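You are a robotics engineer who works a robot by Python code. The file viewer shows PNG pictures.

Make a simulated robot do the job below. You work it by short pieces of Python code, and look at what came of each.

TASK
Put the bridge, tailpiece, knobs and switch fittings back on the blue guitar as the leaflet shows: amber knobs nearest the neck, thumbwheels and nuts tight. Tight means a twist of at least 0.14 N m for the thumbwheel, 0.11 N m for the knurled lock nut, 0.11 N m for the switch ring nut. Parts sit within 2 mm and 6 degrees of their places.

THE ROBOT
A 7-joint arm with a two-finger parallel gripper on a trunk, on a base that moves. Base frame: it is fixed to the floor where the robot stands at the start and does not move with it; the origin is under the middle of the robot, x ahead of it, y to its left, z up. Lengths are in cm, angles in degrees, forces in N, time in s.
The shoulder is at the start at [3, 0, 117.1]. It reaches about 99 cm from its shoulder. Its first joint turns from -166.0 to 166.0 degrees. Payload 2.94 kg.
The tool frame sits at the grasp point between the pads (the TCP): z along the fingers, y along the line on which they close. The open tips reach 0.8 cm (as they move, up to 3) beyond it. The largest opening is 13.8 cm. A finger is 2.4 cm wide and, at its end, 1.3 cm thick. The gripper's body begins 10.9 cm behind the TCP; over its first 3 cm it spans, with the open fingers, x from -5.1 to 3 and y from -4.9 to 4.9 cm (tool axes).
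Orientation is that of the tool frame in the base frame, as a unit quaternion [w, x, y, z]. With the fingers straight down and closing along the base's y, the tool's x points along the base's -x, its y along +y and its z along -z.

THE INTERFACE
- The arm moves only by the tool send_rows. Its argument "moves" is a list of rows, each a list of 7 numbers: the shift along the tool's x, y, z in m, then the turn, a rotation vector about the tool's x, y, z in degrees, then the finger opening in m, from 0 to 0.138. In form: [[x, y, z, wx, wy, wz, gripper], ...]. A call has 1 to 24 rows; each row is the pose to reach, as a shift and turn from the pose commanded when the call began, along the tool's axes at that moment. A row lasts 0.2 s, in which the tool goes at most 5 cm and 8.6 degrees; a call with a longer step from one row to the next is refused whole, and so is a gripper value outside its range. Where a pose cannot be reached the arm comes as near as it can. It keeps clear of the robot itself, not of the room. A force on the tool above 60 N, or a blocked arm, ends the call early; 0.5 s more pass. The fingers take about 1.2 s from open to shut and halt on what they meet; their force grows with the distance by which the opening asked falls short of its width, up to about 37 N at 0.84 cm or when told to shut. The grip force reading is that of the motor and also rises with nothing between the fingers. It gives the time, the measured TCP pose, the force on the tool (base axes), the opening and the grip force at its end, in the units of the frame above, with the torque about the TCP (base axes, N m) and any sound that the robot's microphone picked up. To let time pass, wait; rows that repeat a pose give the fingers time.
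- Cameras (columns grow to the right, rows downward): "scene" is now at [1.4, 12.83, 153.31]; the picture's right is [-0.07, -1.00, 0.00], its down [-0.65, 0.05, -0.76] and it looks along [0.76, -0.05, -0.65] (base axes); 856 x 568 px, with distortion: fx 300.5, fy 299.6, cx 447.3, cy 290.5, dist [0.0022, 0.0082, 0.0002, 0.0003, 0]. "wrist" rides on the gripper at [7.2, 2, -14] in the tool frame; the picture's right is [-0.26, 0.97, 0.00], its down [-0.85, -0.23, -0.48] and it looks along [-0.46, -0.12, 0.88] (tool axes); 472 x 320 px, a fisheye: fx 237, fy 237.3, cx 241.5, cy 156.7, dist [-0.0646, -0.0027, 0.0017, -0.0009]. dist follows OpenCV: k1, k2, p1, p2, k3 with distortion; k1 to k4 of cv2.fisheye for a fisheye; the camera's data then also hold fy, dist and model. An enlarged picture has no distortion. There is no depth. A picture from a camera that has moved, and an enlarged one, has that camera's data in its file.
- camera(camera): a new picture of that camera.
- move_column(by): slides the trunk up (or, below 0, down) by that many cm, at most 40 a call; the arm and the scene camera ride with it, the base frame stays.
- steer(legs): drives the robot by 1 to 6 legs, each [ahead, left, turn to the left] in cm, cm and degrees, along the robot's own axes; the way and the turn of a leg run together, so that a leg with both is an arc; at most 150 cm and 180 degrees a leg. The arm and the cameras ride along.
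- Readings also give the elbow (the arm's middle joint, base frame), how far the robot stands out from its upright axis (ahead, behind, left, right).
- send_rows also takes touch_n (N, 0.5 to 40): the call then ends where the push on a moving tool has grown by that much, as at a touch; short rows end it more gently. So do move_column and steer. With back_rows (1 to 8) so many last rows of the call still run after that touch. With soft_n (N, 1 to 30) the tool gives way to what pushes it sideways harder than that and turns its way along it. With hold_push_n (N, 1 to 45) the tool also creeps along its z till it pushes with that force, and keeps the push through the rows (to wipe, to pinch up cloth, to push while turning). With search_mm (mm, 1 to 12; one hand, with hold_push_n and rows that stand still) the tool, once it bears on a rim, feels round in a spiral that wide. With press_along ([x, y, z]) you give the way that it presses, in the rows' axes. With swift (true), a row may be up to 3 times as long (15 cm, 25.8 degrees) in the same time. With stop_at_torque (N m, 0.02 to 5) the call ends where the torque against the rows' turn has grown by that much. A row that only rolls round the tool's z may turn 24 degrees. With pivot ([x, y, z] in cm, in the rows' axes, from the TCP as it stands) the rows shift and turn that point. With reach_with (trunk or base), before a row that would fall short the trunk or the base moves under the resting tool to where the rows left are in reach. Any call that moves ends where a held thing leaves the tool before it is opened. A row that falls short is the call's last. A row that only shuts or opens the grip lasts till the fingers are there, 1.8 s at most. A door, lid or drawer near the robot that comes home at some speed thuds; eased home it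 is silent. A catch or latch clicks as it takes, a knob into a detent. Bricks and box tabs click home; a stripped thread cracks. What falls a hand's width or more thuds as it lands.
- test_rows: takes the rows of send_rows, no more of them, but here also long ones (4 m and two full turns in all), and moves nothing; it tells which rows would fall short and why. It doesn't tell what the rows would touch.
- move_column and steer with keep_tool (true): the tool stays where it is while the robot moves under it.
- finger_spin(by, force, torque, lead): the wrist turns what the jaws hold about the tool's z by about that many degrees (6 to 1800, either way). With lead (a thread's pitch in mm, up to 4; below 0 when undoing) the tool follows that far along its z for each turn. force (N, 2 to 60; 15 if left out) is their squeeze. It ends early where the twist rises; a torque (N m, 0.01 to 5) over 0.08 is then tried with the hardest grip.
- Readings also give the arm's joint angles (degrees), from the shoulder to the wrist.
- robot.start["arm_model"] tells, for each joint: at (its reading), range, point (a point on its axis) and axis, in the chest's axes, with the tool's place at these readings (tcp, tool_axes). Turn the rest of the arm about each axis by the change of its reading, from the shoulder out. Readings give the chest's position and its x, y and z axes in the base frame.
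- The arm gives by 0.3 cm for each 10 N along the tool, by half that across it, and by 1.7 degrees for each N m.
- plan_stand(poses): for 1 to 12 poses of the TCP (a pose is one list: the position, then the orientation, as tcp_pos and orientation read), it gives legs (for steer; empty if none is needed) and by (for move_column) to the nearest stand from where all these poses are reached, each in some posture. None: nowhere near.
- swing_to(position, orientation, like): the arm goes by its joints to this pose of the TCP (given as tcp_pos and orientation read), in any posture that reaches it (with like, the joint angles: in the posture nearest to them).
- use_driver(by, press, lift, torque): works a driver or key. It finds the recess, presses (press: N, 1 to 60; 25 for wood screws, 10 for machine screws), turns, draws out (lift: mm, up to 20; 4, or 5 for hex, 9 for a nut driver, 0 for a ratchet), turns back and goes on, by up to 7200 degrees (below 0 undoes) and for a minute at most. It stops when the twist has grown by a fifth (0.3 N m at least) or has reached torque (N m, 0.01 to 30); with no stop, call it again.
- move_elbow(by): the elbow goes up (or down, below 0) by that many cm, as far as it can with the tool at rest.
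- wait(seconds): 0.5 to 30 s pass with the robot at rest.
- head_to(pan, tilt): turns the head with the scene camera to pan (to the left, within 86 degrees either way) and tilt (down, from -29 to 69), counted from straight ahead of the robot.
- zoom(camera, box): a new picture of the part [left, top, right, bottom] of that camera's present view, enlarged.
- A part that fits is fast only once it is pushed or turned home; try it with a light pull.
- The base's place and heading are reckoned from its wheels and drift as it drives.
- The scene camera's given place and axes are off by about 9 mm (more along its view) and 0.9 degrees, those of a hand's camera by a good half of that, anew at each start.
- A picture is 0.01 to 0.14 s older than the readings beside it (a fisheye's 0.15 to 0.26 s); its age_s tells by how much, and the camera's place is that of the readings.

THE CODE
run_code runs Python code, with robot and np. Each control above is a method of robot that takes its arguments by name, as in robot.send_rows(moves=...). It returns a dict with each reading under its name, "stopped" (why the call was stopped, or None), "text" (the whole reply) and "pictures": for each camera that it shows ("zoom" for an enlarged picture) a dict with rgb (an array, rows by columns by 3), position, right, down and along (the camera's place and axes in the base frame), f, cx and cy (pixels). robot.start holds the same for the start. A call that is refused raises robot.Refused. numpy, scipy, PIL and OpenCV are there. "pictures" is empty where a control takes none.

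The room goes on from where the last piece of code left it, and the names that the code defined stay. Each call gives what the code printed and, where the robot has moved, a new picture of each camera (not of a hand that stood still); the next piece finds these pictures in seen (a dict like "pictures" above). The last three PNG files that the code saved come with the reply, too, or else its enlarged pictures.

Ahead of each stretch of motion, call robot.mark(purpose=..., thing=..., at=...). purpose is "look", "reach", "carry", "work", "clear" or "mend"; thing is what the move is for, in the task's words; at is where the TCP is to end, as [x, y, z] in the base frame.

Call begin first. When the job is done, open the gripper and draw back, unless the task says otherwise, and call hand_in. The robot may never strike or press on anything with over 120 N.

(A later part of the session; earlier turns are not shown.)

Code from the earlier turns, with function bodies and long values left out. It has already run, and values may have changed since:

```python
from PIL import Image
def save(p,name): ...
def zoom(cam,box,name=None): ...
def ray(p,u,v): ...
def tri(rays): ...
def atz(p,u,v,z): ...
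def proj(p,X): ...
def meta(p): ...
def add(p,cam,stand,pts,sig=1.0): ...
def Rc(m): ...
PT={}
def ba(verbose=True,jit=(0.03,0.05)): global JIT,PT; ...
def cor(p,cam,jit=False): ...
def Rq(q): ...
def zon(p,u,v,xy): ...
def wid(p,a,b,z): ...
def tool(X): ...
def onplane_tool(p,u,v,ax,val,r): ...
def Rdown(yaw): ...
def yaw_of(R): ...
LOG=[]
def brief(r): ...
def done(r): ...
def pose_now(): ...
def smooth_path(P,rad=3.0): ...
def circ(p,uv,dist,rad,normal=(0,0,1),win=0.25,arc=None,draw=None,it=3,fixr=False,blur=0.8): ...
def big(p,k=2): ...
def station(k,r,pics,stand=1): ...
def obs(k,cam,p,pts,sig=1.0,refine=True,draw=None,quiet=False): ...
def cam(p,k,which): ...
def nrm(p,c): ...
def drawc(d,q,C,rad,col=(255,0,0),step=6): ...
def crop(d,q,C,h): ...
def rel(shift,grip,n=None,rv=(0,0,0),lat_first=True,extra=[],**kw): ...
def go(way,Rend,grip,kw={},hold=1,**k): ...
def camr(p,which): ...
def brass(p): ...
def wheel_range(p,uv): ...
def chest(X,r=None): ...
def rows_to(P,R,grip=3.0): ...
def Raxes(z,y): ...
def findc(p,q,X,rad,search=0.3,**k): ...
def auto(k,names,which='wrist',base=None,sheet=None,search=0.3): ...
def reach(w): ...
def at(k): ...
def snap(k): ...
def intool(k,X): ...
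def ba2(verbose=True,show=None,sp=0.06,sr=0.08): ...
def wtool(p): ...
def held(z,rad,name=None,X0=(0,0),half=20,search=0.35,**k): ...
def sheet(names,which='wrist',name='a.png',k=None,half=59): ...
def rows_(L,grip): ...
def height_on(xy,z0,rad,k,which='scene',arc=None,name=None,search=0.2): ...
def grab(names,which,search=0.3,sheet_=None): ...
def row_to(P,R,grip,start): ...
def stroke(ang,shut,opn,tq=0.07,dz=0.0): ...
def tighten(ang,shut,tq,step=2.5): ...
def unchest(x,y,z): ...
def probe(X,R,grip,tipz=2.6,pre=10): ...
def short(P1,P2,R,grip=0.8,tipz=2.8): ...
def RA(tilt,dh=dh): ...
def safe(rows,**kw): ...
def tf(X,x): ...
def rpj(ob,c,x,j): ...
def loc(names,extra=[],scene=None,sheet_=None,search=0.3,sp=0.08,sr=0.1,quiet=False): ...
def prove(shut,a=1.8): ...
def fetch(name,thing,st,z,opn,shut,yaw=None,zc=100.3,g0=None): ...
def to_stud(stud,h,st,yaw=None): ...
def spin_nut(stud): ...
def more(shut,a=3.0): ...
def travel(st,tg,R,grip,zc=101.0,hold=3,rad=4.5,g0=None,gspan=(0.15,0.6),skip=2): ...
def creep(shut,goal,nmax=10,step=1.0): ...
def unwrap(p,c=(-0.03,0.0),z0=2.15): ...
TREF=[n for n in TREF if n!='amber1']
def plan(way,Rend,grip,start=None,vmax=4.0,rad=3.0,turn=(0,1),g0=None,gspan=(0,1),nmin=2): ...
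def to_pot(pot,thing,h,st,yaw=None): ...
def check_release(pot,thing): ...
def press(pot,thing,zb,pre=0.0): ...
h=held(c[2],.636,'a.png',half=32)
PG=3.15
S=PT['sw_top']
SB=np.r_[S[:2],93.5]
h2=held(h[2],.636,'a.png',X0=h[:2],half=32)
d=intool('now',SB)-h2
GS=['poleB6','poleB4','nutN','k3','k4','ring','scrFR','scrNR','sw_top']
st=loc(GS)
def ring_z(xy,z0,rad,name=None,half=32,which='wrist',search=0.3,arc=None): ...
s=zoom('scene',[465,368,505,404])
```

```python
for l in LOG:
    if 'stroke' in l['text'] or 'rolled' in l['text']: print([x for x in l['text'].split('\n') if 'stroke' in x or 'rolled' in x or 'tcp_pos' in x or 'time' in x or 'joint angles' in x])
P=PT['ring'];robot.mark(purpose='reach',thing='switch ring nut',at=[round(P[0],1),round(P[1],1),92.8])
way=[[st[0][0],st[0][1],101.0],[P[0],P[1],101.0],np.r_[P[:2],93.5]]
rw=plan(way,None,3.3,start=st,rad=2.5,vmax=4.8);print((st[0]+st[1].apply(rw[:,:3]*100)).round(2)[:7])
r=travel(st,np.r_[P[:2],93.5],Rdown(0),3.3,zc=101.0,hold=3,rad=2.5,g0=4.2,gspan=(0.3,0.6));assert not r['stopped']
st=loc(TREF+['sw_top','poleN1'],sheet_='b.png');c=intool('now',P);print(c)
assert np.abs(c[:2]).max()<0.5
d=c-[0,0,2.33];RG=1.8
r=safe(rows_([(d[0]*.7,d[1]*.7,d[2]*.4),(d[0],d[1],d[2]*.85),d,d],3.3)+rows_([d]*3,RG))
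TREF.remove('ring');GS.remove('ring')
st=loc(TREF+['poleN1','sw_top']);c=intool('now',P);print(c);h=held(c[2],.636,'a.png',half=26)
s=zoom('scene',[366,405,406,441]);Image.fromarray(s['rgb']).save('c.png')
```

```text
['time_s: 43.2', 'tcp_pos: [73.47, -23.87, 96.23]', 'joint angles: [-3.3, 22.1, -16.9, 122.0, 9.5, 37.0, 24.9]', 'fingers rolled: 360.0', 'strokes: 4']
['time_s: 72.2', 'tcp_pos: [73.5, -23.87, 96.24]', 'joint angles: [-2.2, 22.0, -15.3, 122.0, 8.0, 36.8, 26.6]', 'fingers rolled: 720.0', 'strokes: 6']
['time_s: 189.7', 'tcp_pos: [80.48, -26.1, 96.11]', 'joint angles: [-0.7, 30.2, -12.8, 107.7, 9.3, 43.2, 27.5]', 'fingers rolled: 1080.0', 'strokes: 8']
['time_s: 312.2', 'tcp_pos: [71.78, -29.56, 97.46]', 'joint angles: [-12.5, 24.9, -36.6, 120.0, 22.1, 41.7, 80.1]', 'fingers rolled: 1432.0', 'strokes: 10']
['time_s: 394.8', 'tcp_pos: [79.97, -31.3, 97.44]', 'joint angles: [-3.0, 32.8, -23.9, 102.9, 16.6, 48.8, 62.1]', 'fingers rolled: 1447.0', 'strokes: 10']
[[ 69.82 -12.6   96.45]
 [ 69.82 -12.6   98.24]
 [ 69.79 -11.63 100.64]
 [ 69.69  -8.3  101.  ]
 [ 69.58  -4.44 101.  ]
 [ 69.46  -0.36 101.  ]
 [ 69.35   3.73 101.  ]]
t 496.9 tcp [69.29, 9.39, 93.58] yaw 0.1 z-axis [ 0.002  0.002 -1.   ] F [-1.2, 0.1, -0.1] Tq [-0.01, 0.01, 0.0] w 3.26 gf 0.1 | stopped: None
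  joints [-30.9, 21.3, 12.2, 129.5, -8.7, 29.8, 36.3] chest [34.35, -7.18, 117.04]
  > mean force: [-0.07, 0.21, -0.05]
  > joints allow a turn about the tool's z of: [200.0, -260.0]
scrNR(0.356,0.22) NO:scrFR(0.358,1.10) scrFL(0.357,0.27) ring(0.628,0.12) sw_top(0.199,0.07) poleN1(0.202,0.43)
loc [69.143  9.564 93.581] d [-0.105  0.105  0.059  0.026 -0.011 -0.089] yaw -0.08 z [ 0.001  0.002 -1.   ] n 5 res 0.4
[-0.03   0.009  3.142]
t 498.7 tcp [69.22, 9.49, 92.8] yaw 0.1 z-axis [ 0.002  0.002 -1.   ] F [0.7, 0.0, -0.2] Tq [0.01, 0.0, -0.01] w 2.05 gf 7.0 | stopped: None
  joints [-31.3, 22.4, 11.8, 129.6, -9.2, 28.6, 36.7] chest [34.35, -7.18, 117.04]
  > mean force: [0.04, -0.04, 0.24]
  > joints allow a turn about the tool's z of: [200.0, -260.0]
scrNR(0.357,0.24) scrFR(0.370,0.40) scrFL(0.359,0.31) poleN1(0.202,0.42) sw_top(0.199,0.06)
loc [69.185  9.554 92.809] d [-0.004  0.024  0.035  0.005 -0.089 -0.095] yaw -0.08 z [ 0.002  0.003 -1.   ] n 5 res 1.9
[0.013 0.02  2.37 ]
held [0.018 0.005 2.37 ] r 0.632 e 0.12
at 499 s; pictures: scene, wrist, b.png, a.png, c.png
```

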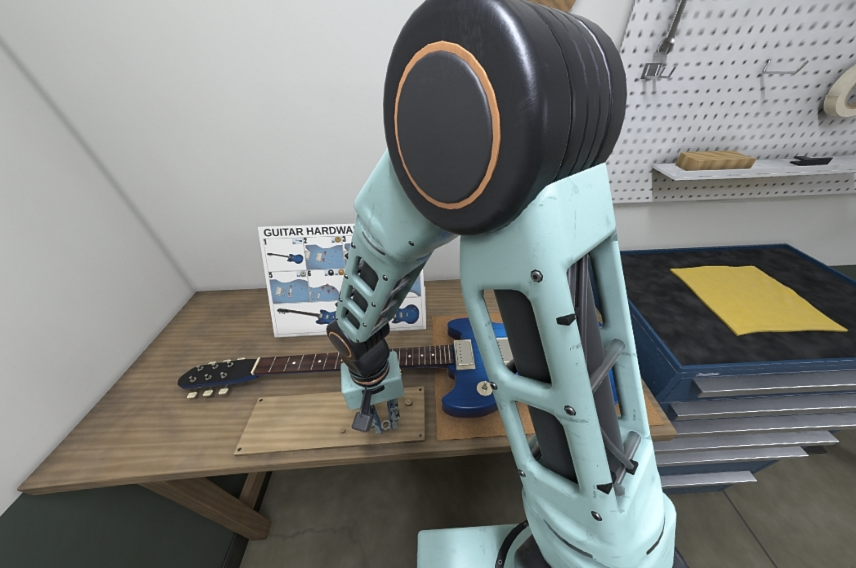

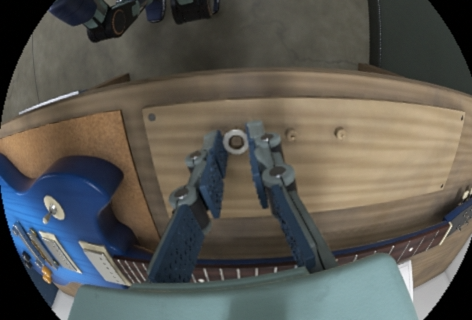

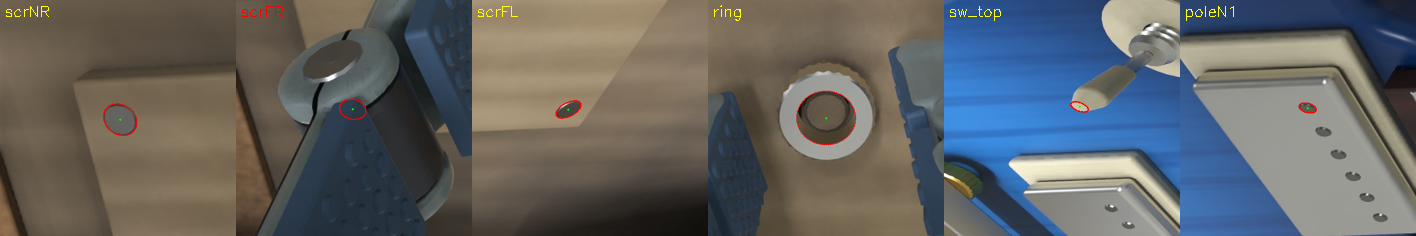

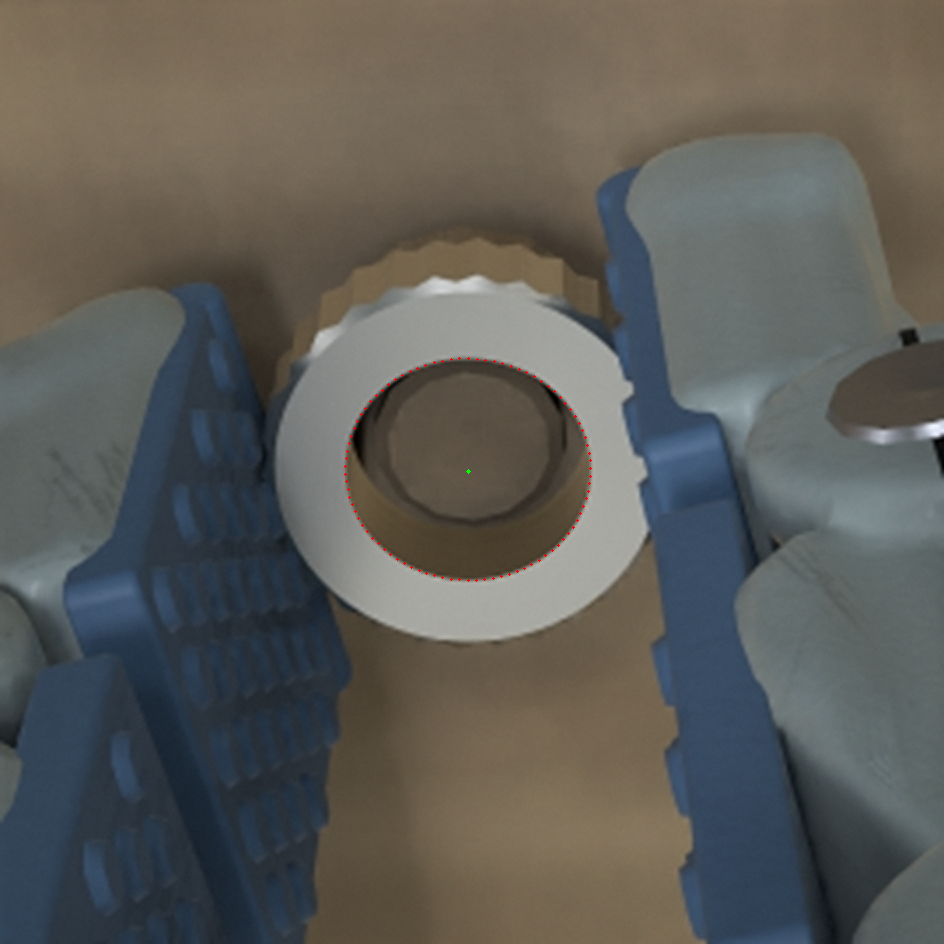

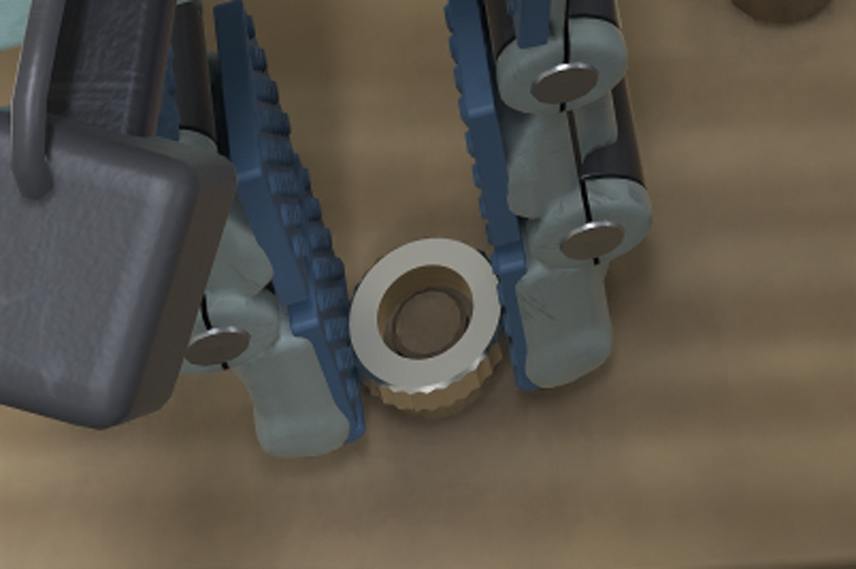

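```python
robot.mark(purpose='carry',thing='switch ring nut',at=[round(S[0],1),round(S[1],1),96.3])
r=done(robot.send_rows(moves=rows_([(0,0,-z) for z in (.1,.3,.5)],RG)))
h1=held(h[2],.636,None,X0=h[:2],half=26);assert np.abs(h1-h).max()<0.012 and r['grip_force']>4
st=(st[0]+[-.02,0,0.5],st[1]);RT=Rdown(15);RH=0.6
tg=S+[0,0,0.6+RH]-RT.apply(h)
r=travel(st,tg,RT,RG,zc=100.4);assert not r['stopped']
GS=['poleB1','poleB6','poleN1','poleN6','nutN','nutF','k1','k3','k4','scrFR','scrNR']
st=loc(GS,sheet_='b.png');h2=held(h[2],.636,'a.png',X0=h[:2],half=32)
print(intool('now',S),intool('now',SB))
s=zoom('scene',[465,362,505,398]);Image.fromarray(s['rgb']).save('c.png')
```

```text
t 499.6 tcp [69.2, 9.56, 93.22] yaw 0.1 z-axis [ 0.002  0.002 -1.   ] F [0.5, 1.1, -0.2] Tq [-0.02, 0.0, -0.01] w 2.05 gf 6.9 | stopped: None
  joints [-31.1, 21.8, 12.0, 129.5, -8.9, 29.3, 36.5] chest [34.35, -7.18, 117.04]
  > joints allow a turn about the tool's z of: [200.0, -260.0]
held [0.018 0.005 2.37 ] r 0.632 e 0.12
t 502.5 tcp [70.12, -12.77, 98.99] yaw 15.2 z-axis [ 0.001 -0.006 -1.   ] F [0.1, -0.7, -0.7] Tq [-0.04, -0.01, -0.01] w 2.05 gf 7.6 | stopped: None
  joints [-1.8, 9.5, 3.7, 133.5, -1.5, 36.9, -21.9] chest [34.34, -7.18, 117.04]
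  > mean force: [-0.43, 0.06, -0.64]
  > joints allow a turn about the tool's z of: [260.0, -210.0]
poleB1(0.197,0.12) poleB6(0.194,0.19) NO:poleN1(0.201,0.97) poleN6(0.196,0.09) nutN(0.336,0.10) nutF(0.335,0.08) k1(0.554,0.21) k3(0.556,0.23) k4(0.560,0.22) scrFR(0.358,0.09) scrNR(0.359,0.09)
loc [ 69.921 -12.589  98.911] d [-0.143  0.084 -0.038  0.036  0.027 -0.074] yaw 14.96 z [ 0.001 -0.004 -1.   ] n 10 res 0.6
held [0.011 0.007 2.37 ] r 0.634 e 0.13
[0.049 0.047 3.513] [0.048 0.055 5.411]
at 503 s; pictures: scene, wrist, b.png, a.png, c.png
```

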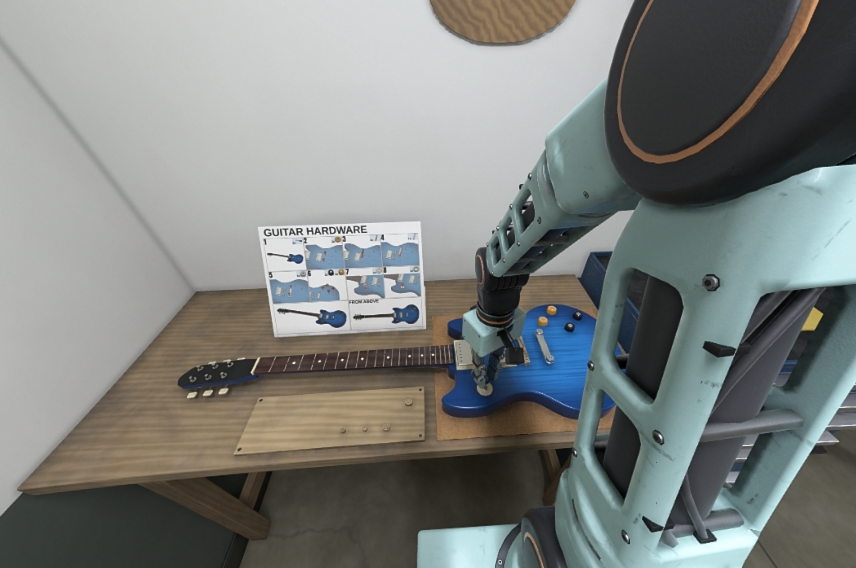

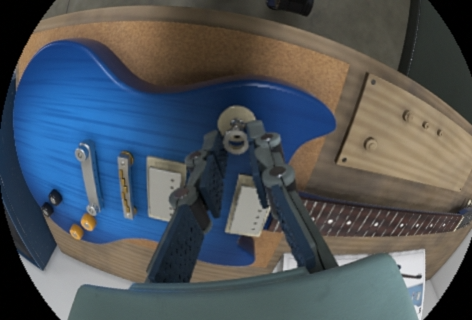

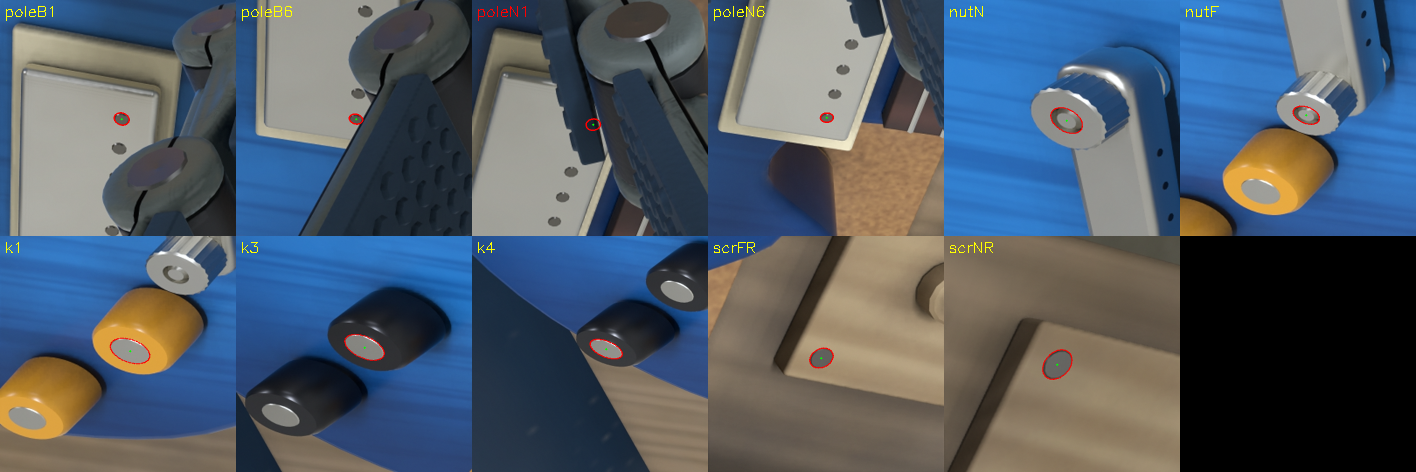

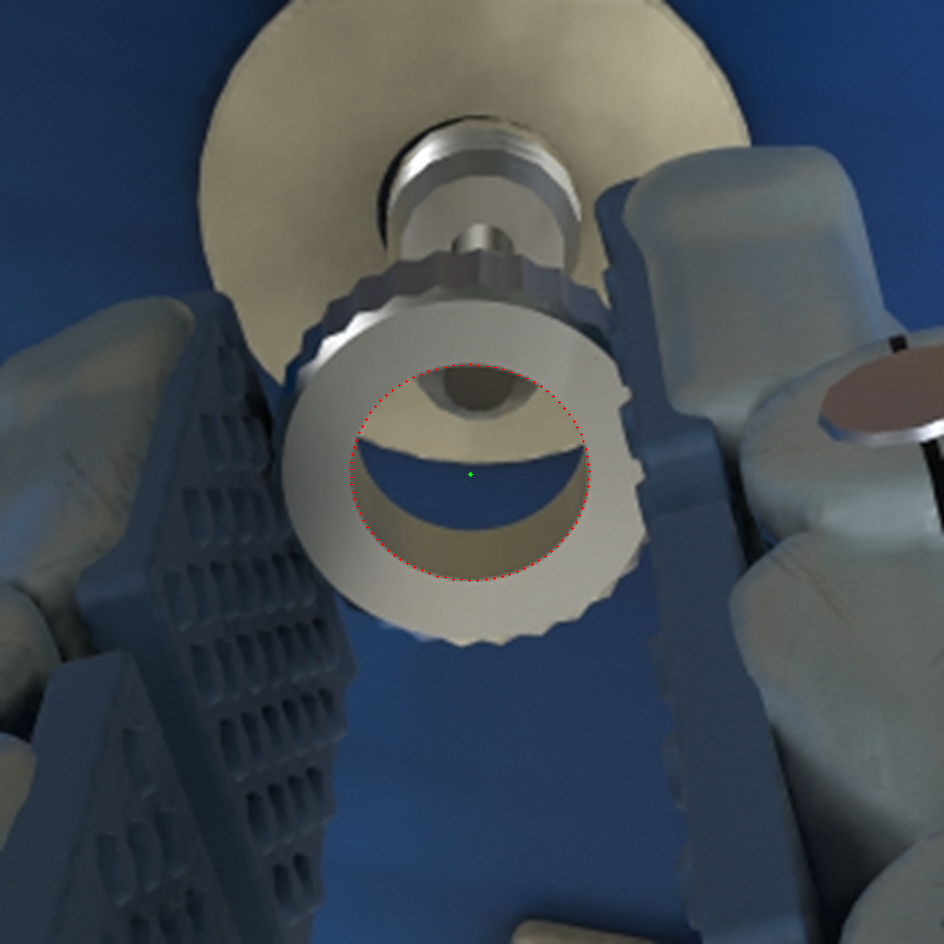

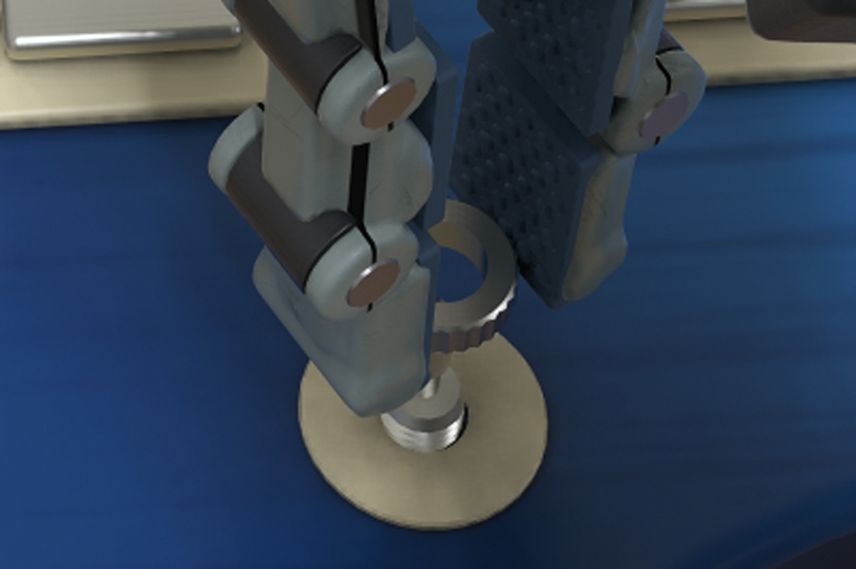

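```python
d=intool('now',SB)-h2;gap=d[2]-RH;e=gap-0.25
r=safe(rows_([(d[0]*.7,d[1]*.7,e*f) for f in (.09,.27,.5,.72,.89,.98,1,1,1)],RG));assert np.linalg.norm(r['mean force'])<1.5
GS=['poleB1','poleN6','nutN','nutF','k1','k3','k4','scrFR','scrNR','sw_top']
st=loc(GS);h2=held(h[2],.636,None,X0=h[:2],half=26);d=intool('now',SB)-h2;gap=d[2]-RH;print(d,gap)
assert np.abs(d[:2]).max()<0.2
r=safe(rows_([(d[0]*.85,d[1]*.85,z) for z in np.arange(0.05,gap+0.42,0.07)],RG),touch_n=2.5)
st=loc(GS);h3=held(h[2],.636,'a.png',X0=h[:2],half=26);print(intool('now',SB),'ring top z',st[0][2]-h[2])
s=zoom('scene',[470,372,500,400]);Image.fromarray(s['rgb']).save('c.png')
```

```text
t 504.4 tcp [70.18, -12.63, 96.73] yaw 15.2 z-axis [ 0.001 -0.006 -1.   ] F [-0.5, -0.2, -1.0] Tq [-0.01, 0.04, 0.01] w 2.05 gf 7.2 | stopped: None
  joints [-2.1, 12.8, 3.6, 134.3, -2.0, 32.9, -21.3] chest [34.34, -7.18, 117.04]
  > mean force: [0.56, -0.23, -0.27]
  > joints allow a turn about the tool's z of: [260.0, -210.0]
poleB1(0.195,0.11) poleN6(0.197,0.18) nutN(0.336,0.10) nutF(0.336,0.09) k1(0.555,0.22) k3(0.559,0.26) k4(0.563,0.24) scrFR(0.356,0.16) scrNR(0.358,0.18) NO:sw_top(0.183,1.18)
loc [ 70.008 -12.493  96.689] d [-0.147  0.085 -0.02   0.085 -0.014 -0.06 ] yaw 14.93 z [-0.    -0.005 -1.   ] n 9 res 0.6
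held [0.015 0.005 2.37 ] r 0.633 e 0.14
[ 0.14  -0.029  0.82 ] 0.21957365878893687
t 506.7 tcp [69.95, -12.68, 96.18] yaw 15.2 z-axis [ 0.001 -0.006 -1.   ] F [1.0, 0.5, 0.5] Tq [0.02, 0.0, 0.01] w 2.05 gf 7.1 | stopped: stopped in row 9: the force on the tool changed by as much as was asked; the commanded pose now lies on the row's line, as far along as the tool got
  joints [-2.0, 13.4, 3.5, 134.8, -2.0, 31.8, -21.3] chest [34.35, -7.18, 117.04]
  > joints allow a turn about the tool's z of: [260.0, -210.0]
  > stopped in row 9: the force on the tool changed by as much as was asked; the commanded pose now lies on the row's line, as far along as the tool got
poleB1(0.196,0.11) poleN6(0.197,0.18) nutN(0.336,0.10) nutF(0.335,0.08) k1(0.554,0.22) k3(0.560,0.25) k4(0.561,0.19) scrFR(0.357,0.17) scrNR(0.358,0.18) NO:sw_top(0.173,1.02)
loc [ 69.858 -12.554  96.202] d [-0.153  0.089  0.019  0.062 -0.011 -0.086] yaw 14.92 z [ 0.001 -0.005 -1.   ] n 9 res 0.5
held [0.032 0.007 2.37 ] r 0.630 e 0.14
[-0.003 -0.006  2.702] ring top z 93.83176554008476
at 507 s; pictures: scene, wrist, a.png, c.png
```

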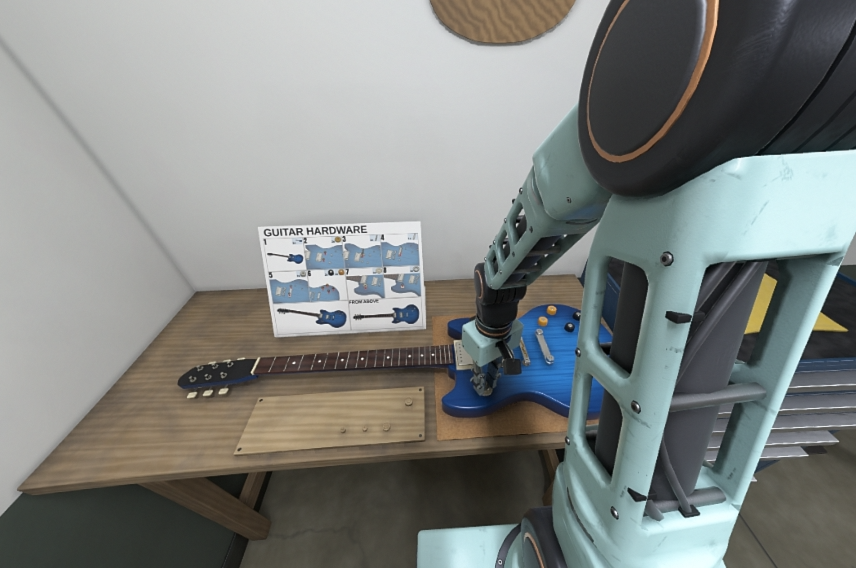

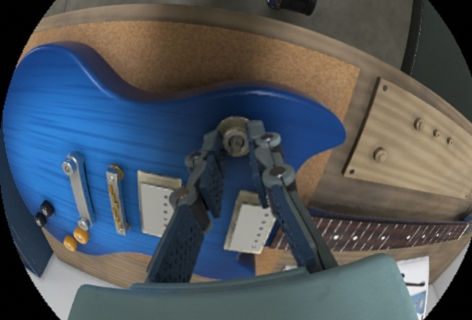

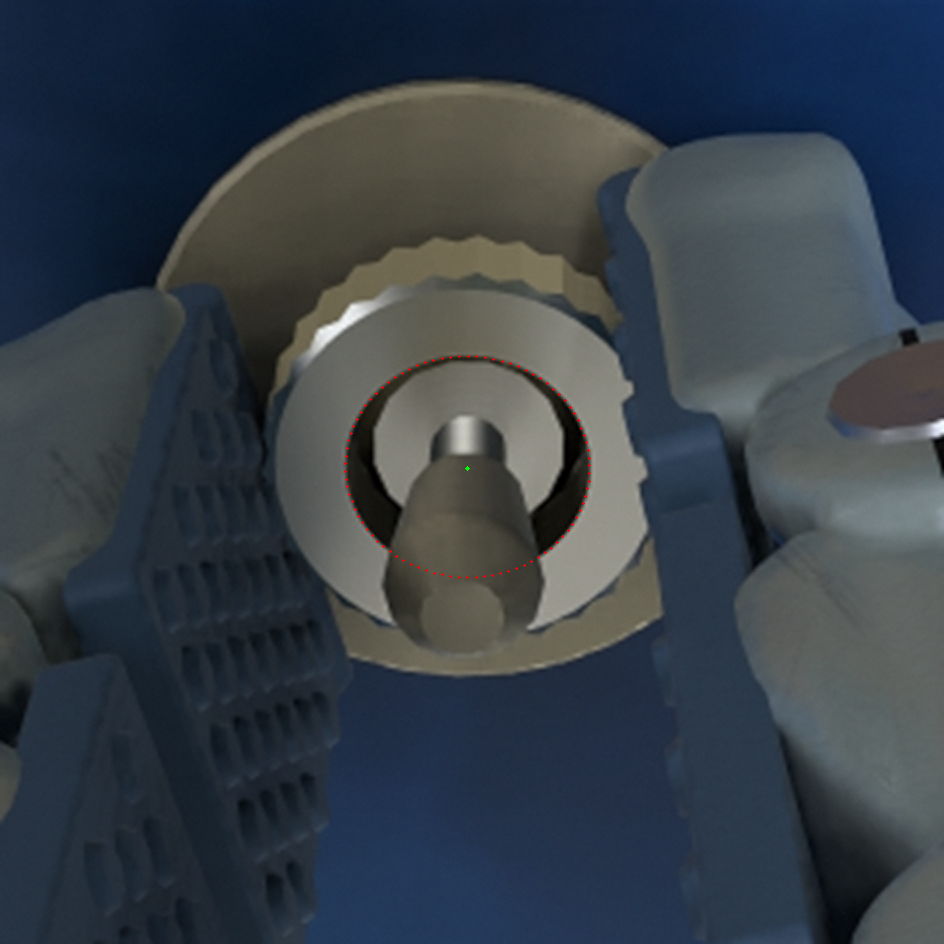

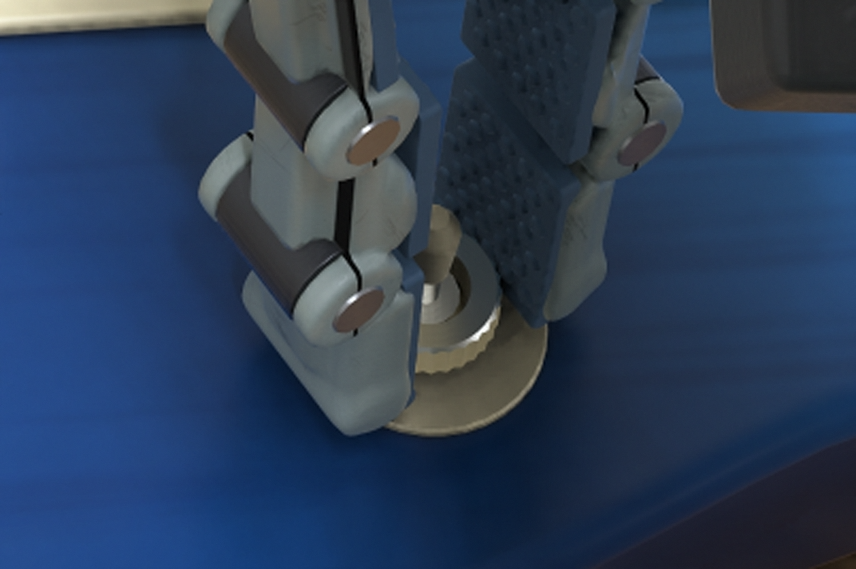

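```python
robot.mark(purpose='work',thing='switch ring nut',at=[69.9,-12.6,96.0])
r=done(robot.finger_spin(by=1700,force=10,torque=0.07,lead=0.4))
GS=['poleB1','poleB6','poleN1','poleN6','nutN','nutF','k1','k3','k4','scrFR','scrNR','scrFL','sw_top']
st=loc(GS,sheet_='b.png');print(intool('now',SB))
ring_z(S,93.5,.636,'a.png',half=26)
s=zoom('scene',[470,372,500,400]);Image.fromarray(s['rgb']).save('c.png')
```

```text
t 550.5 tcp [69.98, -12.7, 95.84] yaw -107.4 z-axis [-0.005 -0.004 -1.   ] F [0.0, 0.5, 0.3] Tq [-0.02, 0.02, -0.01] w 3.08 gf 0.0 | stopped: the twist at the wrist rose to the torque asked for
  joints [-42.1, 17.7, -40.3, 134.7, 20.3, 33.4, 80.1] chest [34.35, -7.18, 117.04]
  > mean force: [0.01, 0.03, 0.05]
  > fingers rolled: 1076.0
  > strokes: 8
  > stopped: the twist at the wrist rose to the torque asked for
poleB1(0.196,0.23) poleB6(0.197,0.11) poleN1(0.197,0.28) poleN6(0.197,0.25) NO:nutN(0.346,0.76) nutF(0.335,0.16) k1(0.552,0.27) k3(0.560,0.26) k4(0.559,0.20) scrNR(0.358,0.20) NO:sw_top(0.211,1.07)
loc [ 69.863 -12.573  95.92 ] d [-0.09   0.075  0.047 -0.078  0.023 -0.117] yaw -107.67 z [-0.004 -0.005 -1.   ] n 9 res 0.7
[0.016 0.007 2.42 ]
wrist top z (np.float64(93.475), np.float64(0.007)) r 0.633 e 0.14
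at 550 s; pictures: scene, wrist, b.png, a.png, c.png
```

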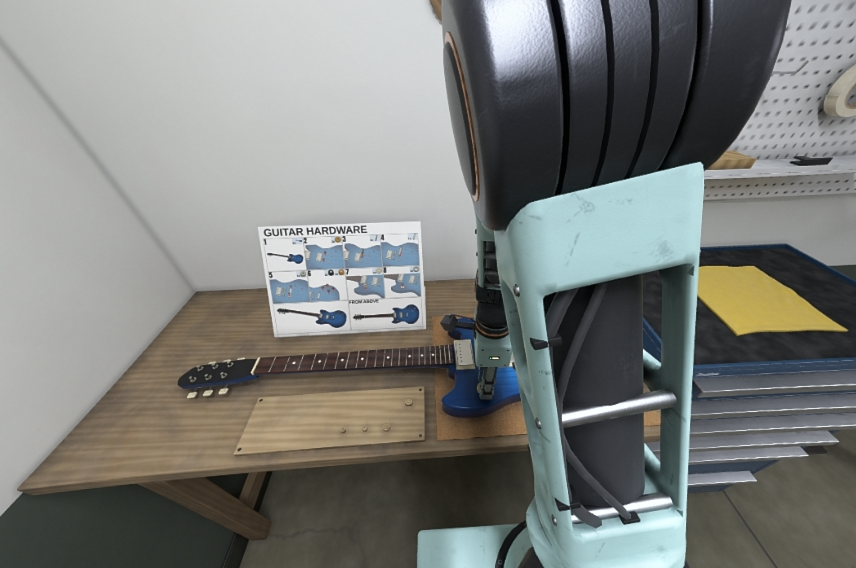

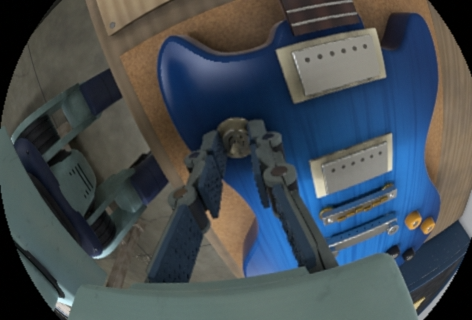

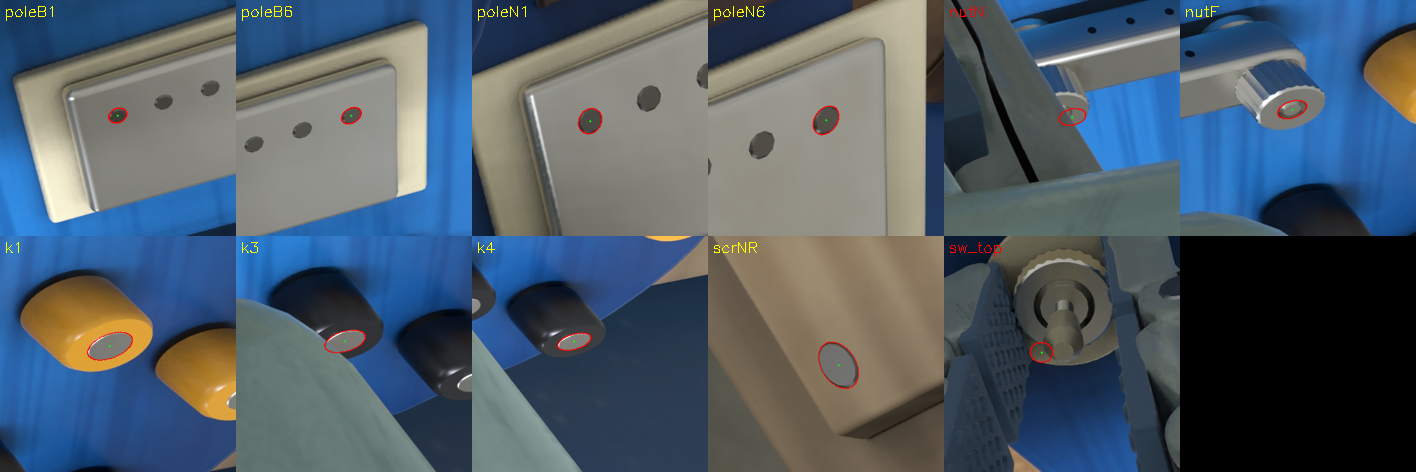

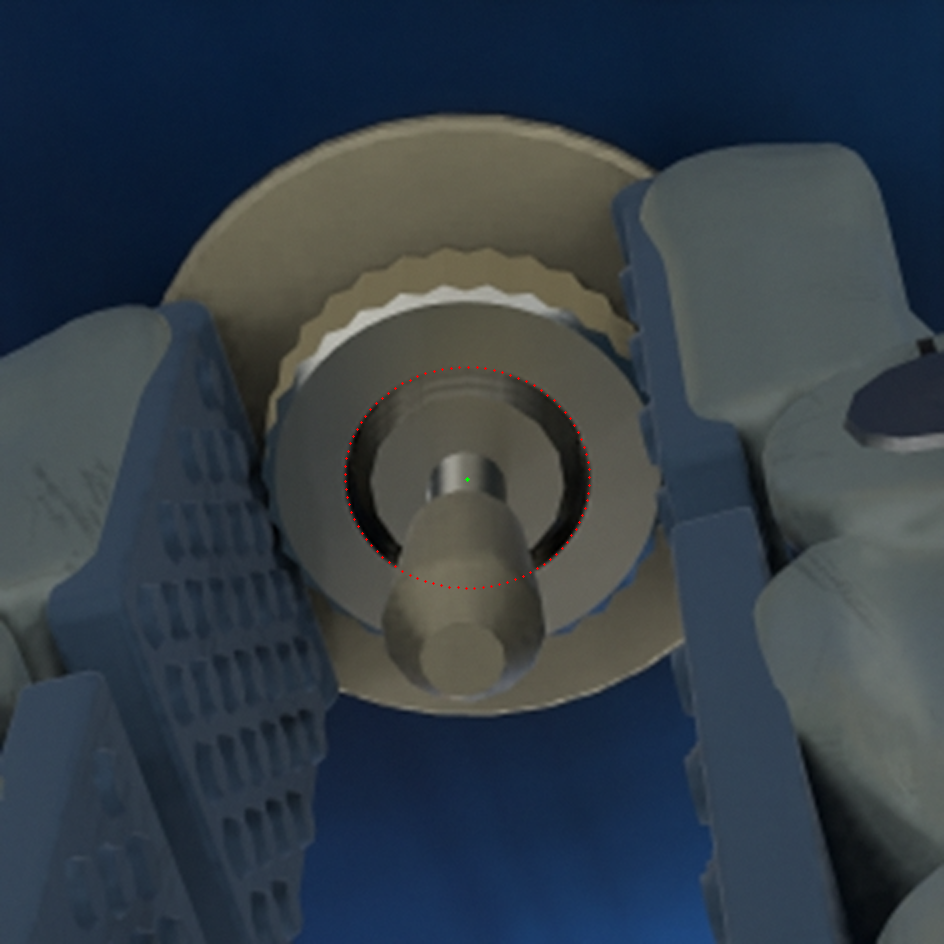

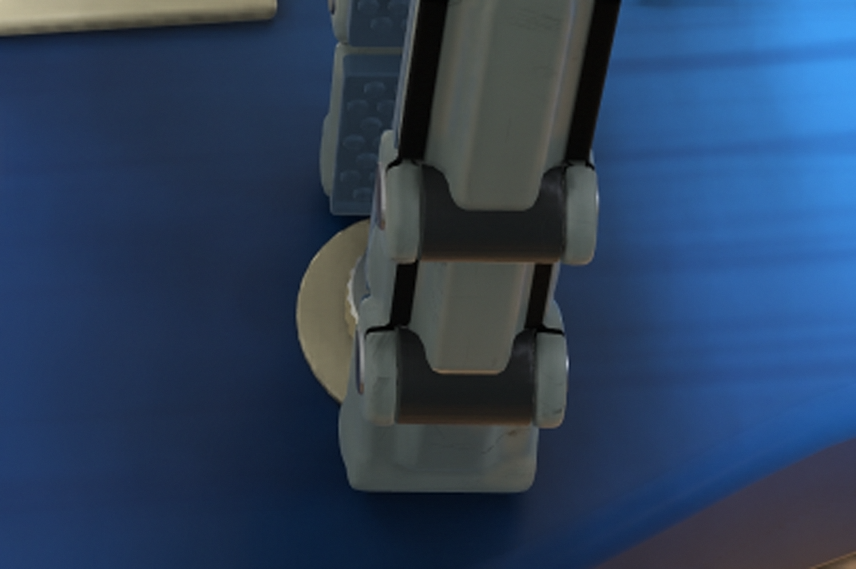

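```python
print(robot.test_rows(moves=[[0,0,0,0,0,float(a),0.02] for a in range(8,48,8)])['text'])
r=tighten(40,0.0,0.17,step=2.0)
print(r['ft_torque'])
r=prove(0.0,2.0)
print(r['ft_torque'])
held(2.43,.636,'a.png',X0=(0,0),half=26)
```

```text
every row is in reach
t 552.4 tcp [69.98, -12.7, 95.83] yaw -112.0 z-axis [-0.002 -0.004 -1.   ] F [-0.8, -0.4, -0.4] Tq [-0.01, 0.01, -0.06] w 2.01 gf 36.7 | stopped: stopped in row 4: the torque grew by the amount asked; the commanded pose is now the measured one
  joints [-42.9, 18.0, -41.2, 134.7, 21.0, 33.6, 83.9] chest [34.35, -7.18, 117.04]
  > joints allow a turn about the tool's z of: [130.0, -340.0]
  > stopped in row 4: the torque grew by the amount asked; the commanded pose is now the measured one
[-0.01, 0.01, -0.06]
t 553.3 tcp [69.98, -12.7, 95.83] yaw -113.3 z-axis [-0.004 -0.005 -1.   ] F [0.7, -0.1, -0.8] Tq [-0.01, -0.02, 0.13] w 2.01 gf 36.9 | stopped: None
  joints [-43.1, 18.0, -41.5, 134.7, 21.2, 33.6, 85.0] chest [34.35, -7.18, 117.04]
  > mean force: [0.03, -0.4, 0.22]
  > joints allow a turn about the tool's z of: [130.0, -340.0]
[-0.01, -0.02, 0.13]
held [0.023 0.001 2.43 ] r 0.632 e 0.14
at 553 s; pictures: scene, wrist, a.png
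```

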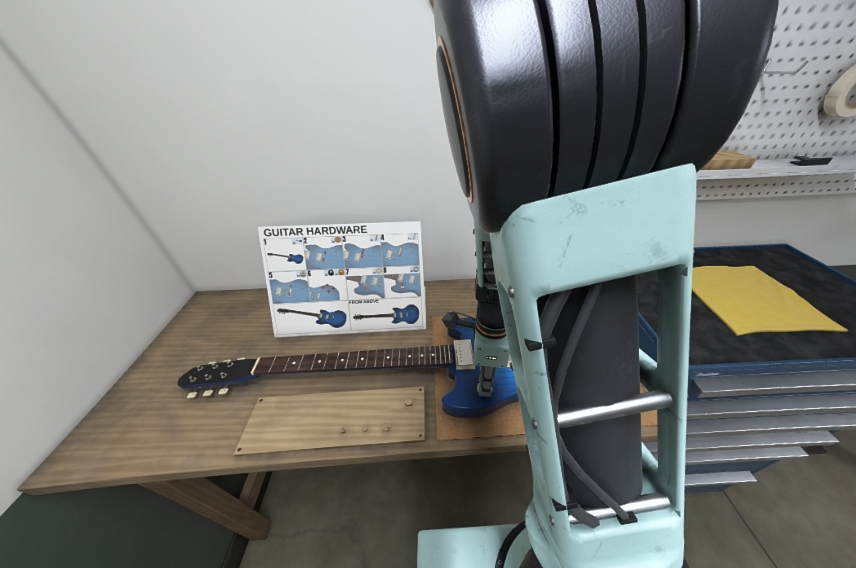

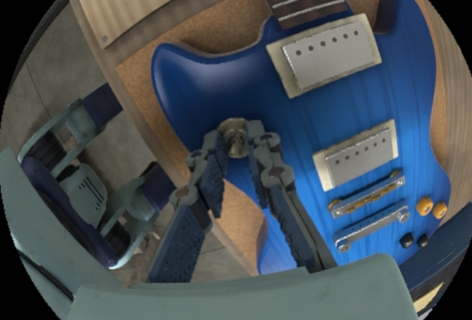

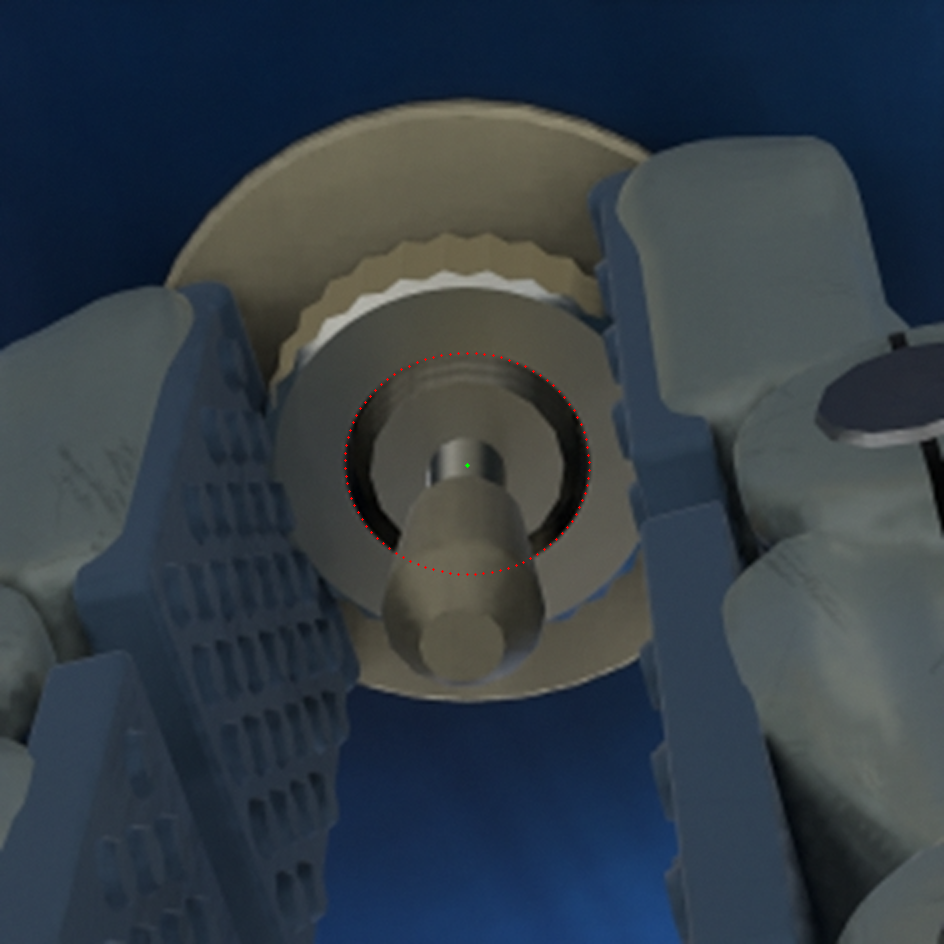

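```python
r=prove(0.0,2.0)
print(r['ft_torque'])
held(2.43,.636,'a.png',X0=(0,0),half=26)
```

```text
t 554.2 tcp [69.98, -12.7, 95.83] yaw -115.2 z-axis [-0.003 -0.002 -1.   ] F [0.5, -0.7, 0.0] Tq [0.01, 0.02, 0.19] w 2.01 gf 36.8 | stopped: None
  joints [-43.5, 18.1, -41.9, 134.6, 21.5, 33.7, 86.7] chest [34.35, -7.19, 117.04]
  > mean force: [-0.1, -0.26, -0.31]
  > joints allow a turn about the tool's z of: [130.0, -340.0]
[0.01, 0.02, 0.19]
held [0.025 0.001 2.43 ] r 0.632 e 0.14
at 554 s; pictures: scene, wrist, a.png
```

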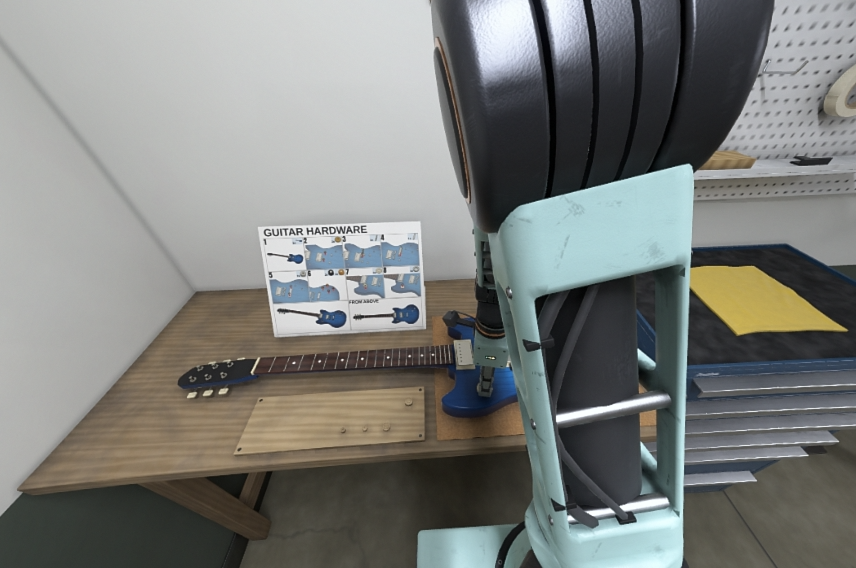

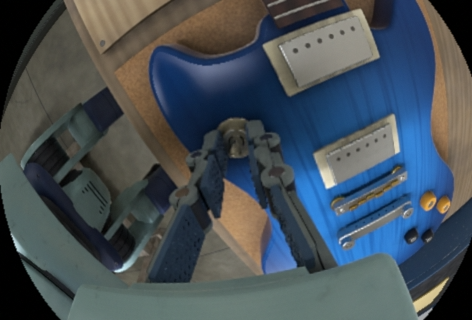

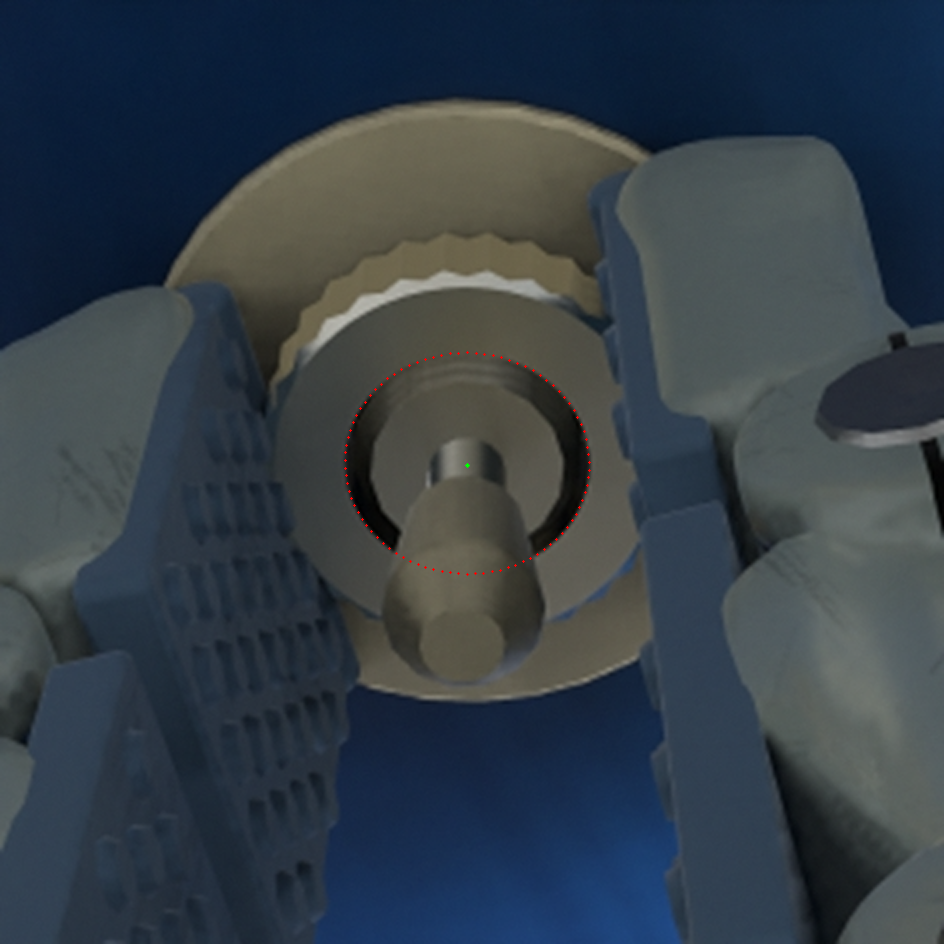

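```python
robot.mark(purpose='clear',thing='switch ring nut',at=[70.0,-12.7,95.8])
r=done(robot.send_rows(moves=rows_([(0,0,0)]*2,4.5)))
st=loc(GS[:-1]);ring_z(S,93.5,.636,'a.png',half=32)
for l in LOG:
    if 70<l['time_s']<85 or 188<l['time_s']<200 or 310<l['time_s']<335 or 393<l['time_s']<400: print(l['time_s'],l['tcp_pos'],'yaw %.1f'%yaw_of(Rq(l['orientation'])),l['ft_torque'],l['grip_width'],l['grip_force'],(l['stopped'] or '')[:50])
print([ (l['time_s'],x) for l in LOG for x in l['text'].split('\n') if 'heard' in x])
```

```text
t 555.2 tcp [69.98, -12.7, 95.83] yaw -115.7 z-axis [-0.003 -0.002 -1.   ] F [0.5, 1.1, -0.5] Tq [0.0, 0.0, 0.0] w 4.47 gf 0.2 | stopped: None
  joints [-43.6, 18.2, -42.1, 134.6, 21.5, 33.7, 87.1] chest [34.35, -7.18, 117.04]
  > mean force: [-0.07, -0.16, 0.03]
  > joints allow a turn about the tool's z of: [130.0, -340.0]
poleB1(0.196,0.23) poleB6(0.196,0.11) poleN1(0.196,0.29) poleN6(0.197,0.25) nutN(0.334,0.09) nutF(0.335,0.09) k1(0.528,0.21) k3(0.557,0.24) k4(0.561,0.21) scrNR(0.359,0.10)
loc [ 69.861 -12.579  95.905] d [-0.118  0.006  0.056 -0.07   0.08  -0.054] yaw -115.87 z [-0.005 -0.003 -1.   ] n 10 res 1.1
wrist top z (np.float64(93.48), np.float64(0.003)) r 0.633 e 0.13
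72.2 [73.5, -23.87, 96.24] yaw -57.7 [-0.03, 0.02, 0.01] 2.63 0.0 
73.3 [73.37, -23.86, 95.76] yaw -65.5 [0.01, -0.02, -0.03] 2.11 0.1 
76.2 [73.37, -23.86, 95.78] yaw -65.8 [-0.02, 0.03, 0.01] 2.06 0.1 
78.8 [73.34, -23.88, 95.8] yaw -65.7 [0.0, -0.02, 0.03] 2.06 0.1 
81.5 [73.36, -23.86, 95.78] yaw -65.7 [-0.01, 0.02, 0.01] 2.06 0.0 
84.1 [73.38, -23.94, 95.87] yaw -65.8 [-0.01, -0.01, 0.01] 2.06 0.0 
189.7 [80.48, -26.1, 96.11] yaw -58.2 [-0.01, 0.0, 0.0] 2.57 0.1 
190.6 [80.42, -26.21, 95.87] yaw -64.6 [-0.01, -0.03, 0.02] 2.08 0.0 
193.3 [80.45, -26.2, 95.9] yaw -64.4 [-0.02, 0.01, 0.01] 2.05 0.0 
196.0 [80.44, -26.26, 95.85] yaw -64.3 [0.0, -0.05, 0.02] 2.05 0.1 
198.7 [80.46, -26.18, 95.97] yaw -64.3 [0.02, 0.02, -0.01] 2.05 0.0 
312.2 [71.78, -29.56, 97.46] yaw -131.8 [0.01, 0.0, -0.04] 2.32 0.2 the twist at the wrist rose to the torque asked fo
314.6 [71.78, -29.56, 97.45] yaw -138.4 [0.0, 0.06, -0.02] 1.54 29.0 stopped in row 5: the torque grew by the amount as
315.5 [71.78, -29.56, 97.45] yaw -139.9 [-0.03, -0.02, 0.14] 1.54 28.2 
316.2 [71.77, -29.57, 97.45] yaw -142.8 [0.0, -0.03, 0.11] 1.54 28.3 
321.0 [71.77, -29.56, 97.44] yaw -152.8 [0.0, 0.0, -0.02] 1.97 0.0 
322.0 [71.77, -29.56, 97.44] yaw -152.9 [-0.02, -0.03, 0.01] 1.57 36.8 
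324.4 [71.78, -29.56, 97.43] yaw -165.9 [0.07, -0.04, -0.08] 1.46 37.2 stopped in row 8: the torque grew by the amount as
325.2 [71.79, -29.56, 97.43] yaw -169.3 [0.05, -0.05, 0.1] 1.46 36.8 
325.8 [71.78, -29.55, 97.43] yaw -169.4 [0.03, -0.03, 0.01] 2.59 0.1 
330.9 [75.82, 12.85, 92.21] yaw -40.2 [-0.04, 0.01, 0.03] 2.59 0.0 
331.2 [75.83, 12.84, 92.2] yaw -40.2 [0.02, 0.03, -0.01] 2.59 0.0 
332.4 [75.83, 12.84, 92.19] yaw -40.2 [0.03, -0.02, -0.02] 1.55 7.9 
394.8 [79.97, -31.3, 97.44] yaw -104.2 [-0.03, -0.02, -0.01] 2.3 0.1 the twist at the wrist rose to the torque asked fo
398.5 [79.97, -31.3, 97.42] yaw -114.2 [0.02, 0.04, -0.03] 1.56 36.8 stopped in row 7: the torque grew by the amount as
399.3 [79.97, -31.3, 97.42] yaw -116.1 [-0.02, -0.01, 0.18] 1.56 37.0 
399.9 [79.98, -31.3, 97.42] yaw -116.6 [-0.02, 0.02, 0.0] 2.65 0.1 
[(416.9, 'heard: snap'), (437.6, 'heard: snap'), (456.8, 'heard: snap'), (476.4, 'heard: snap')]
at 555 s; pictures: scene, wrist, a.png
```

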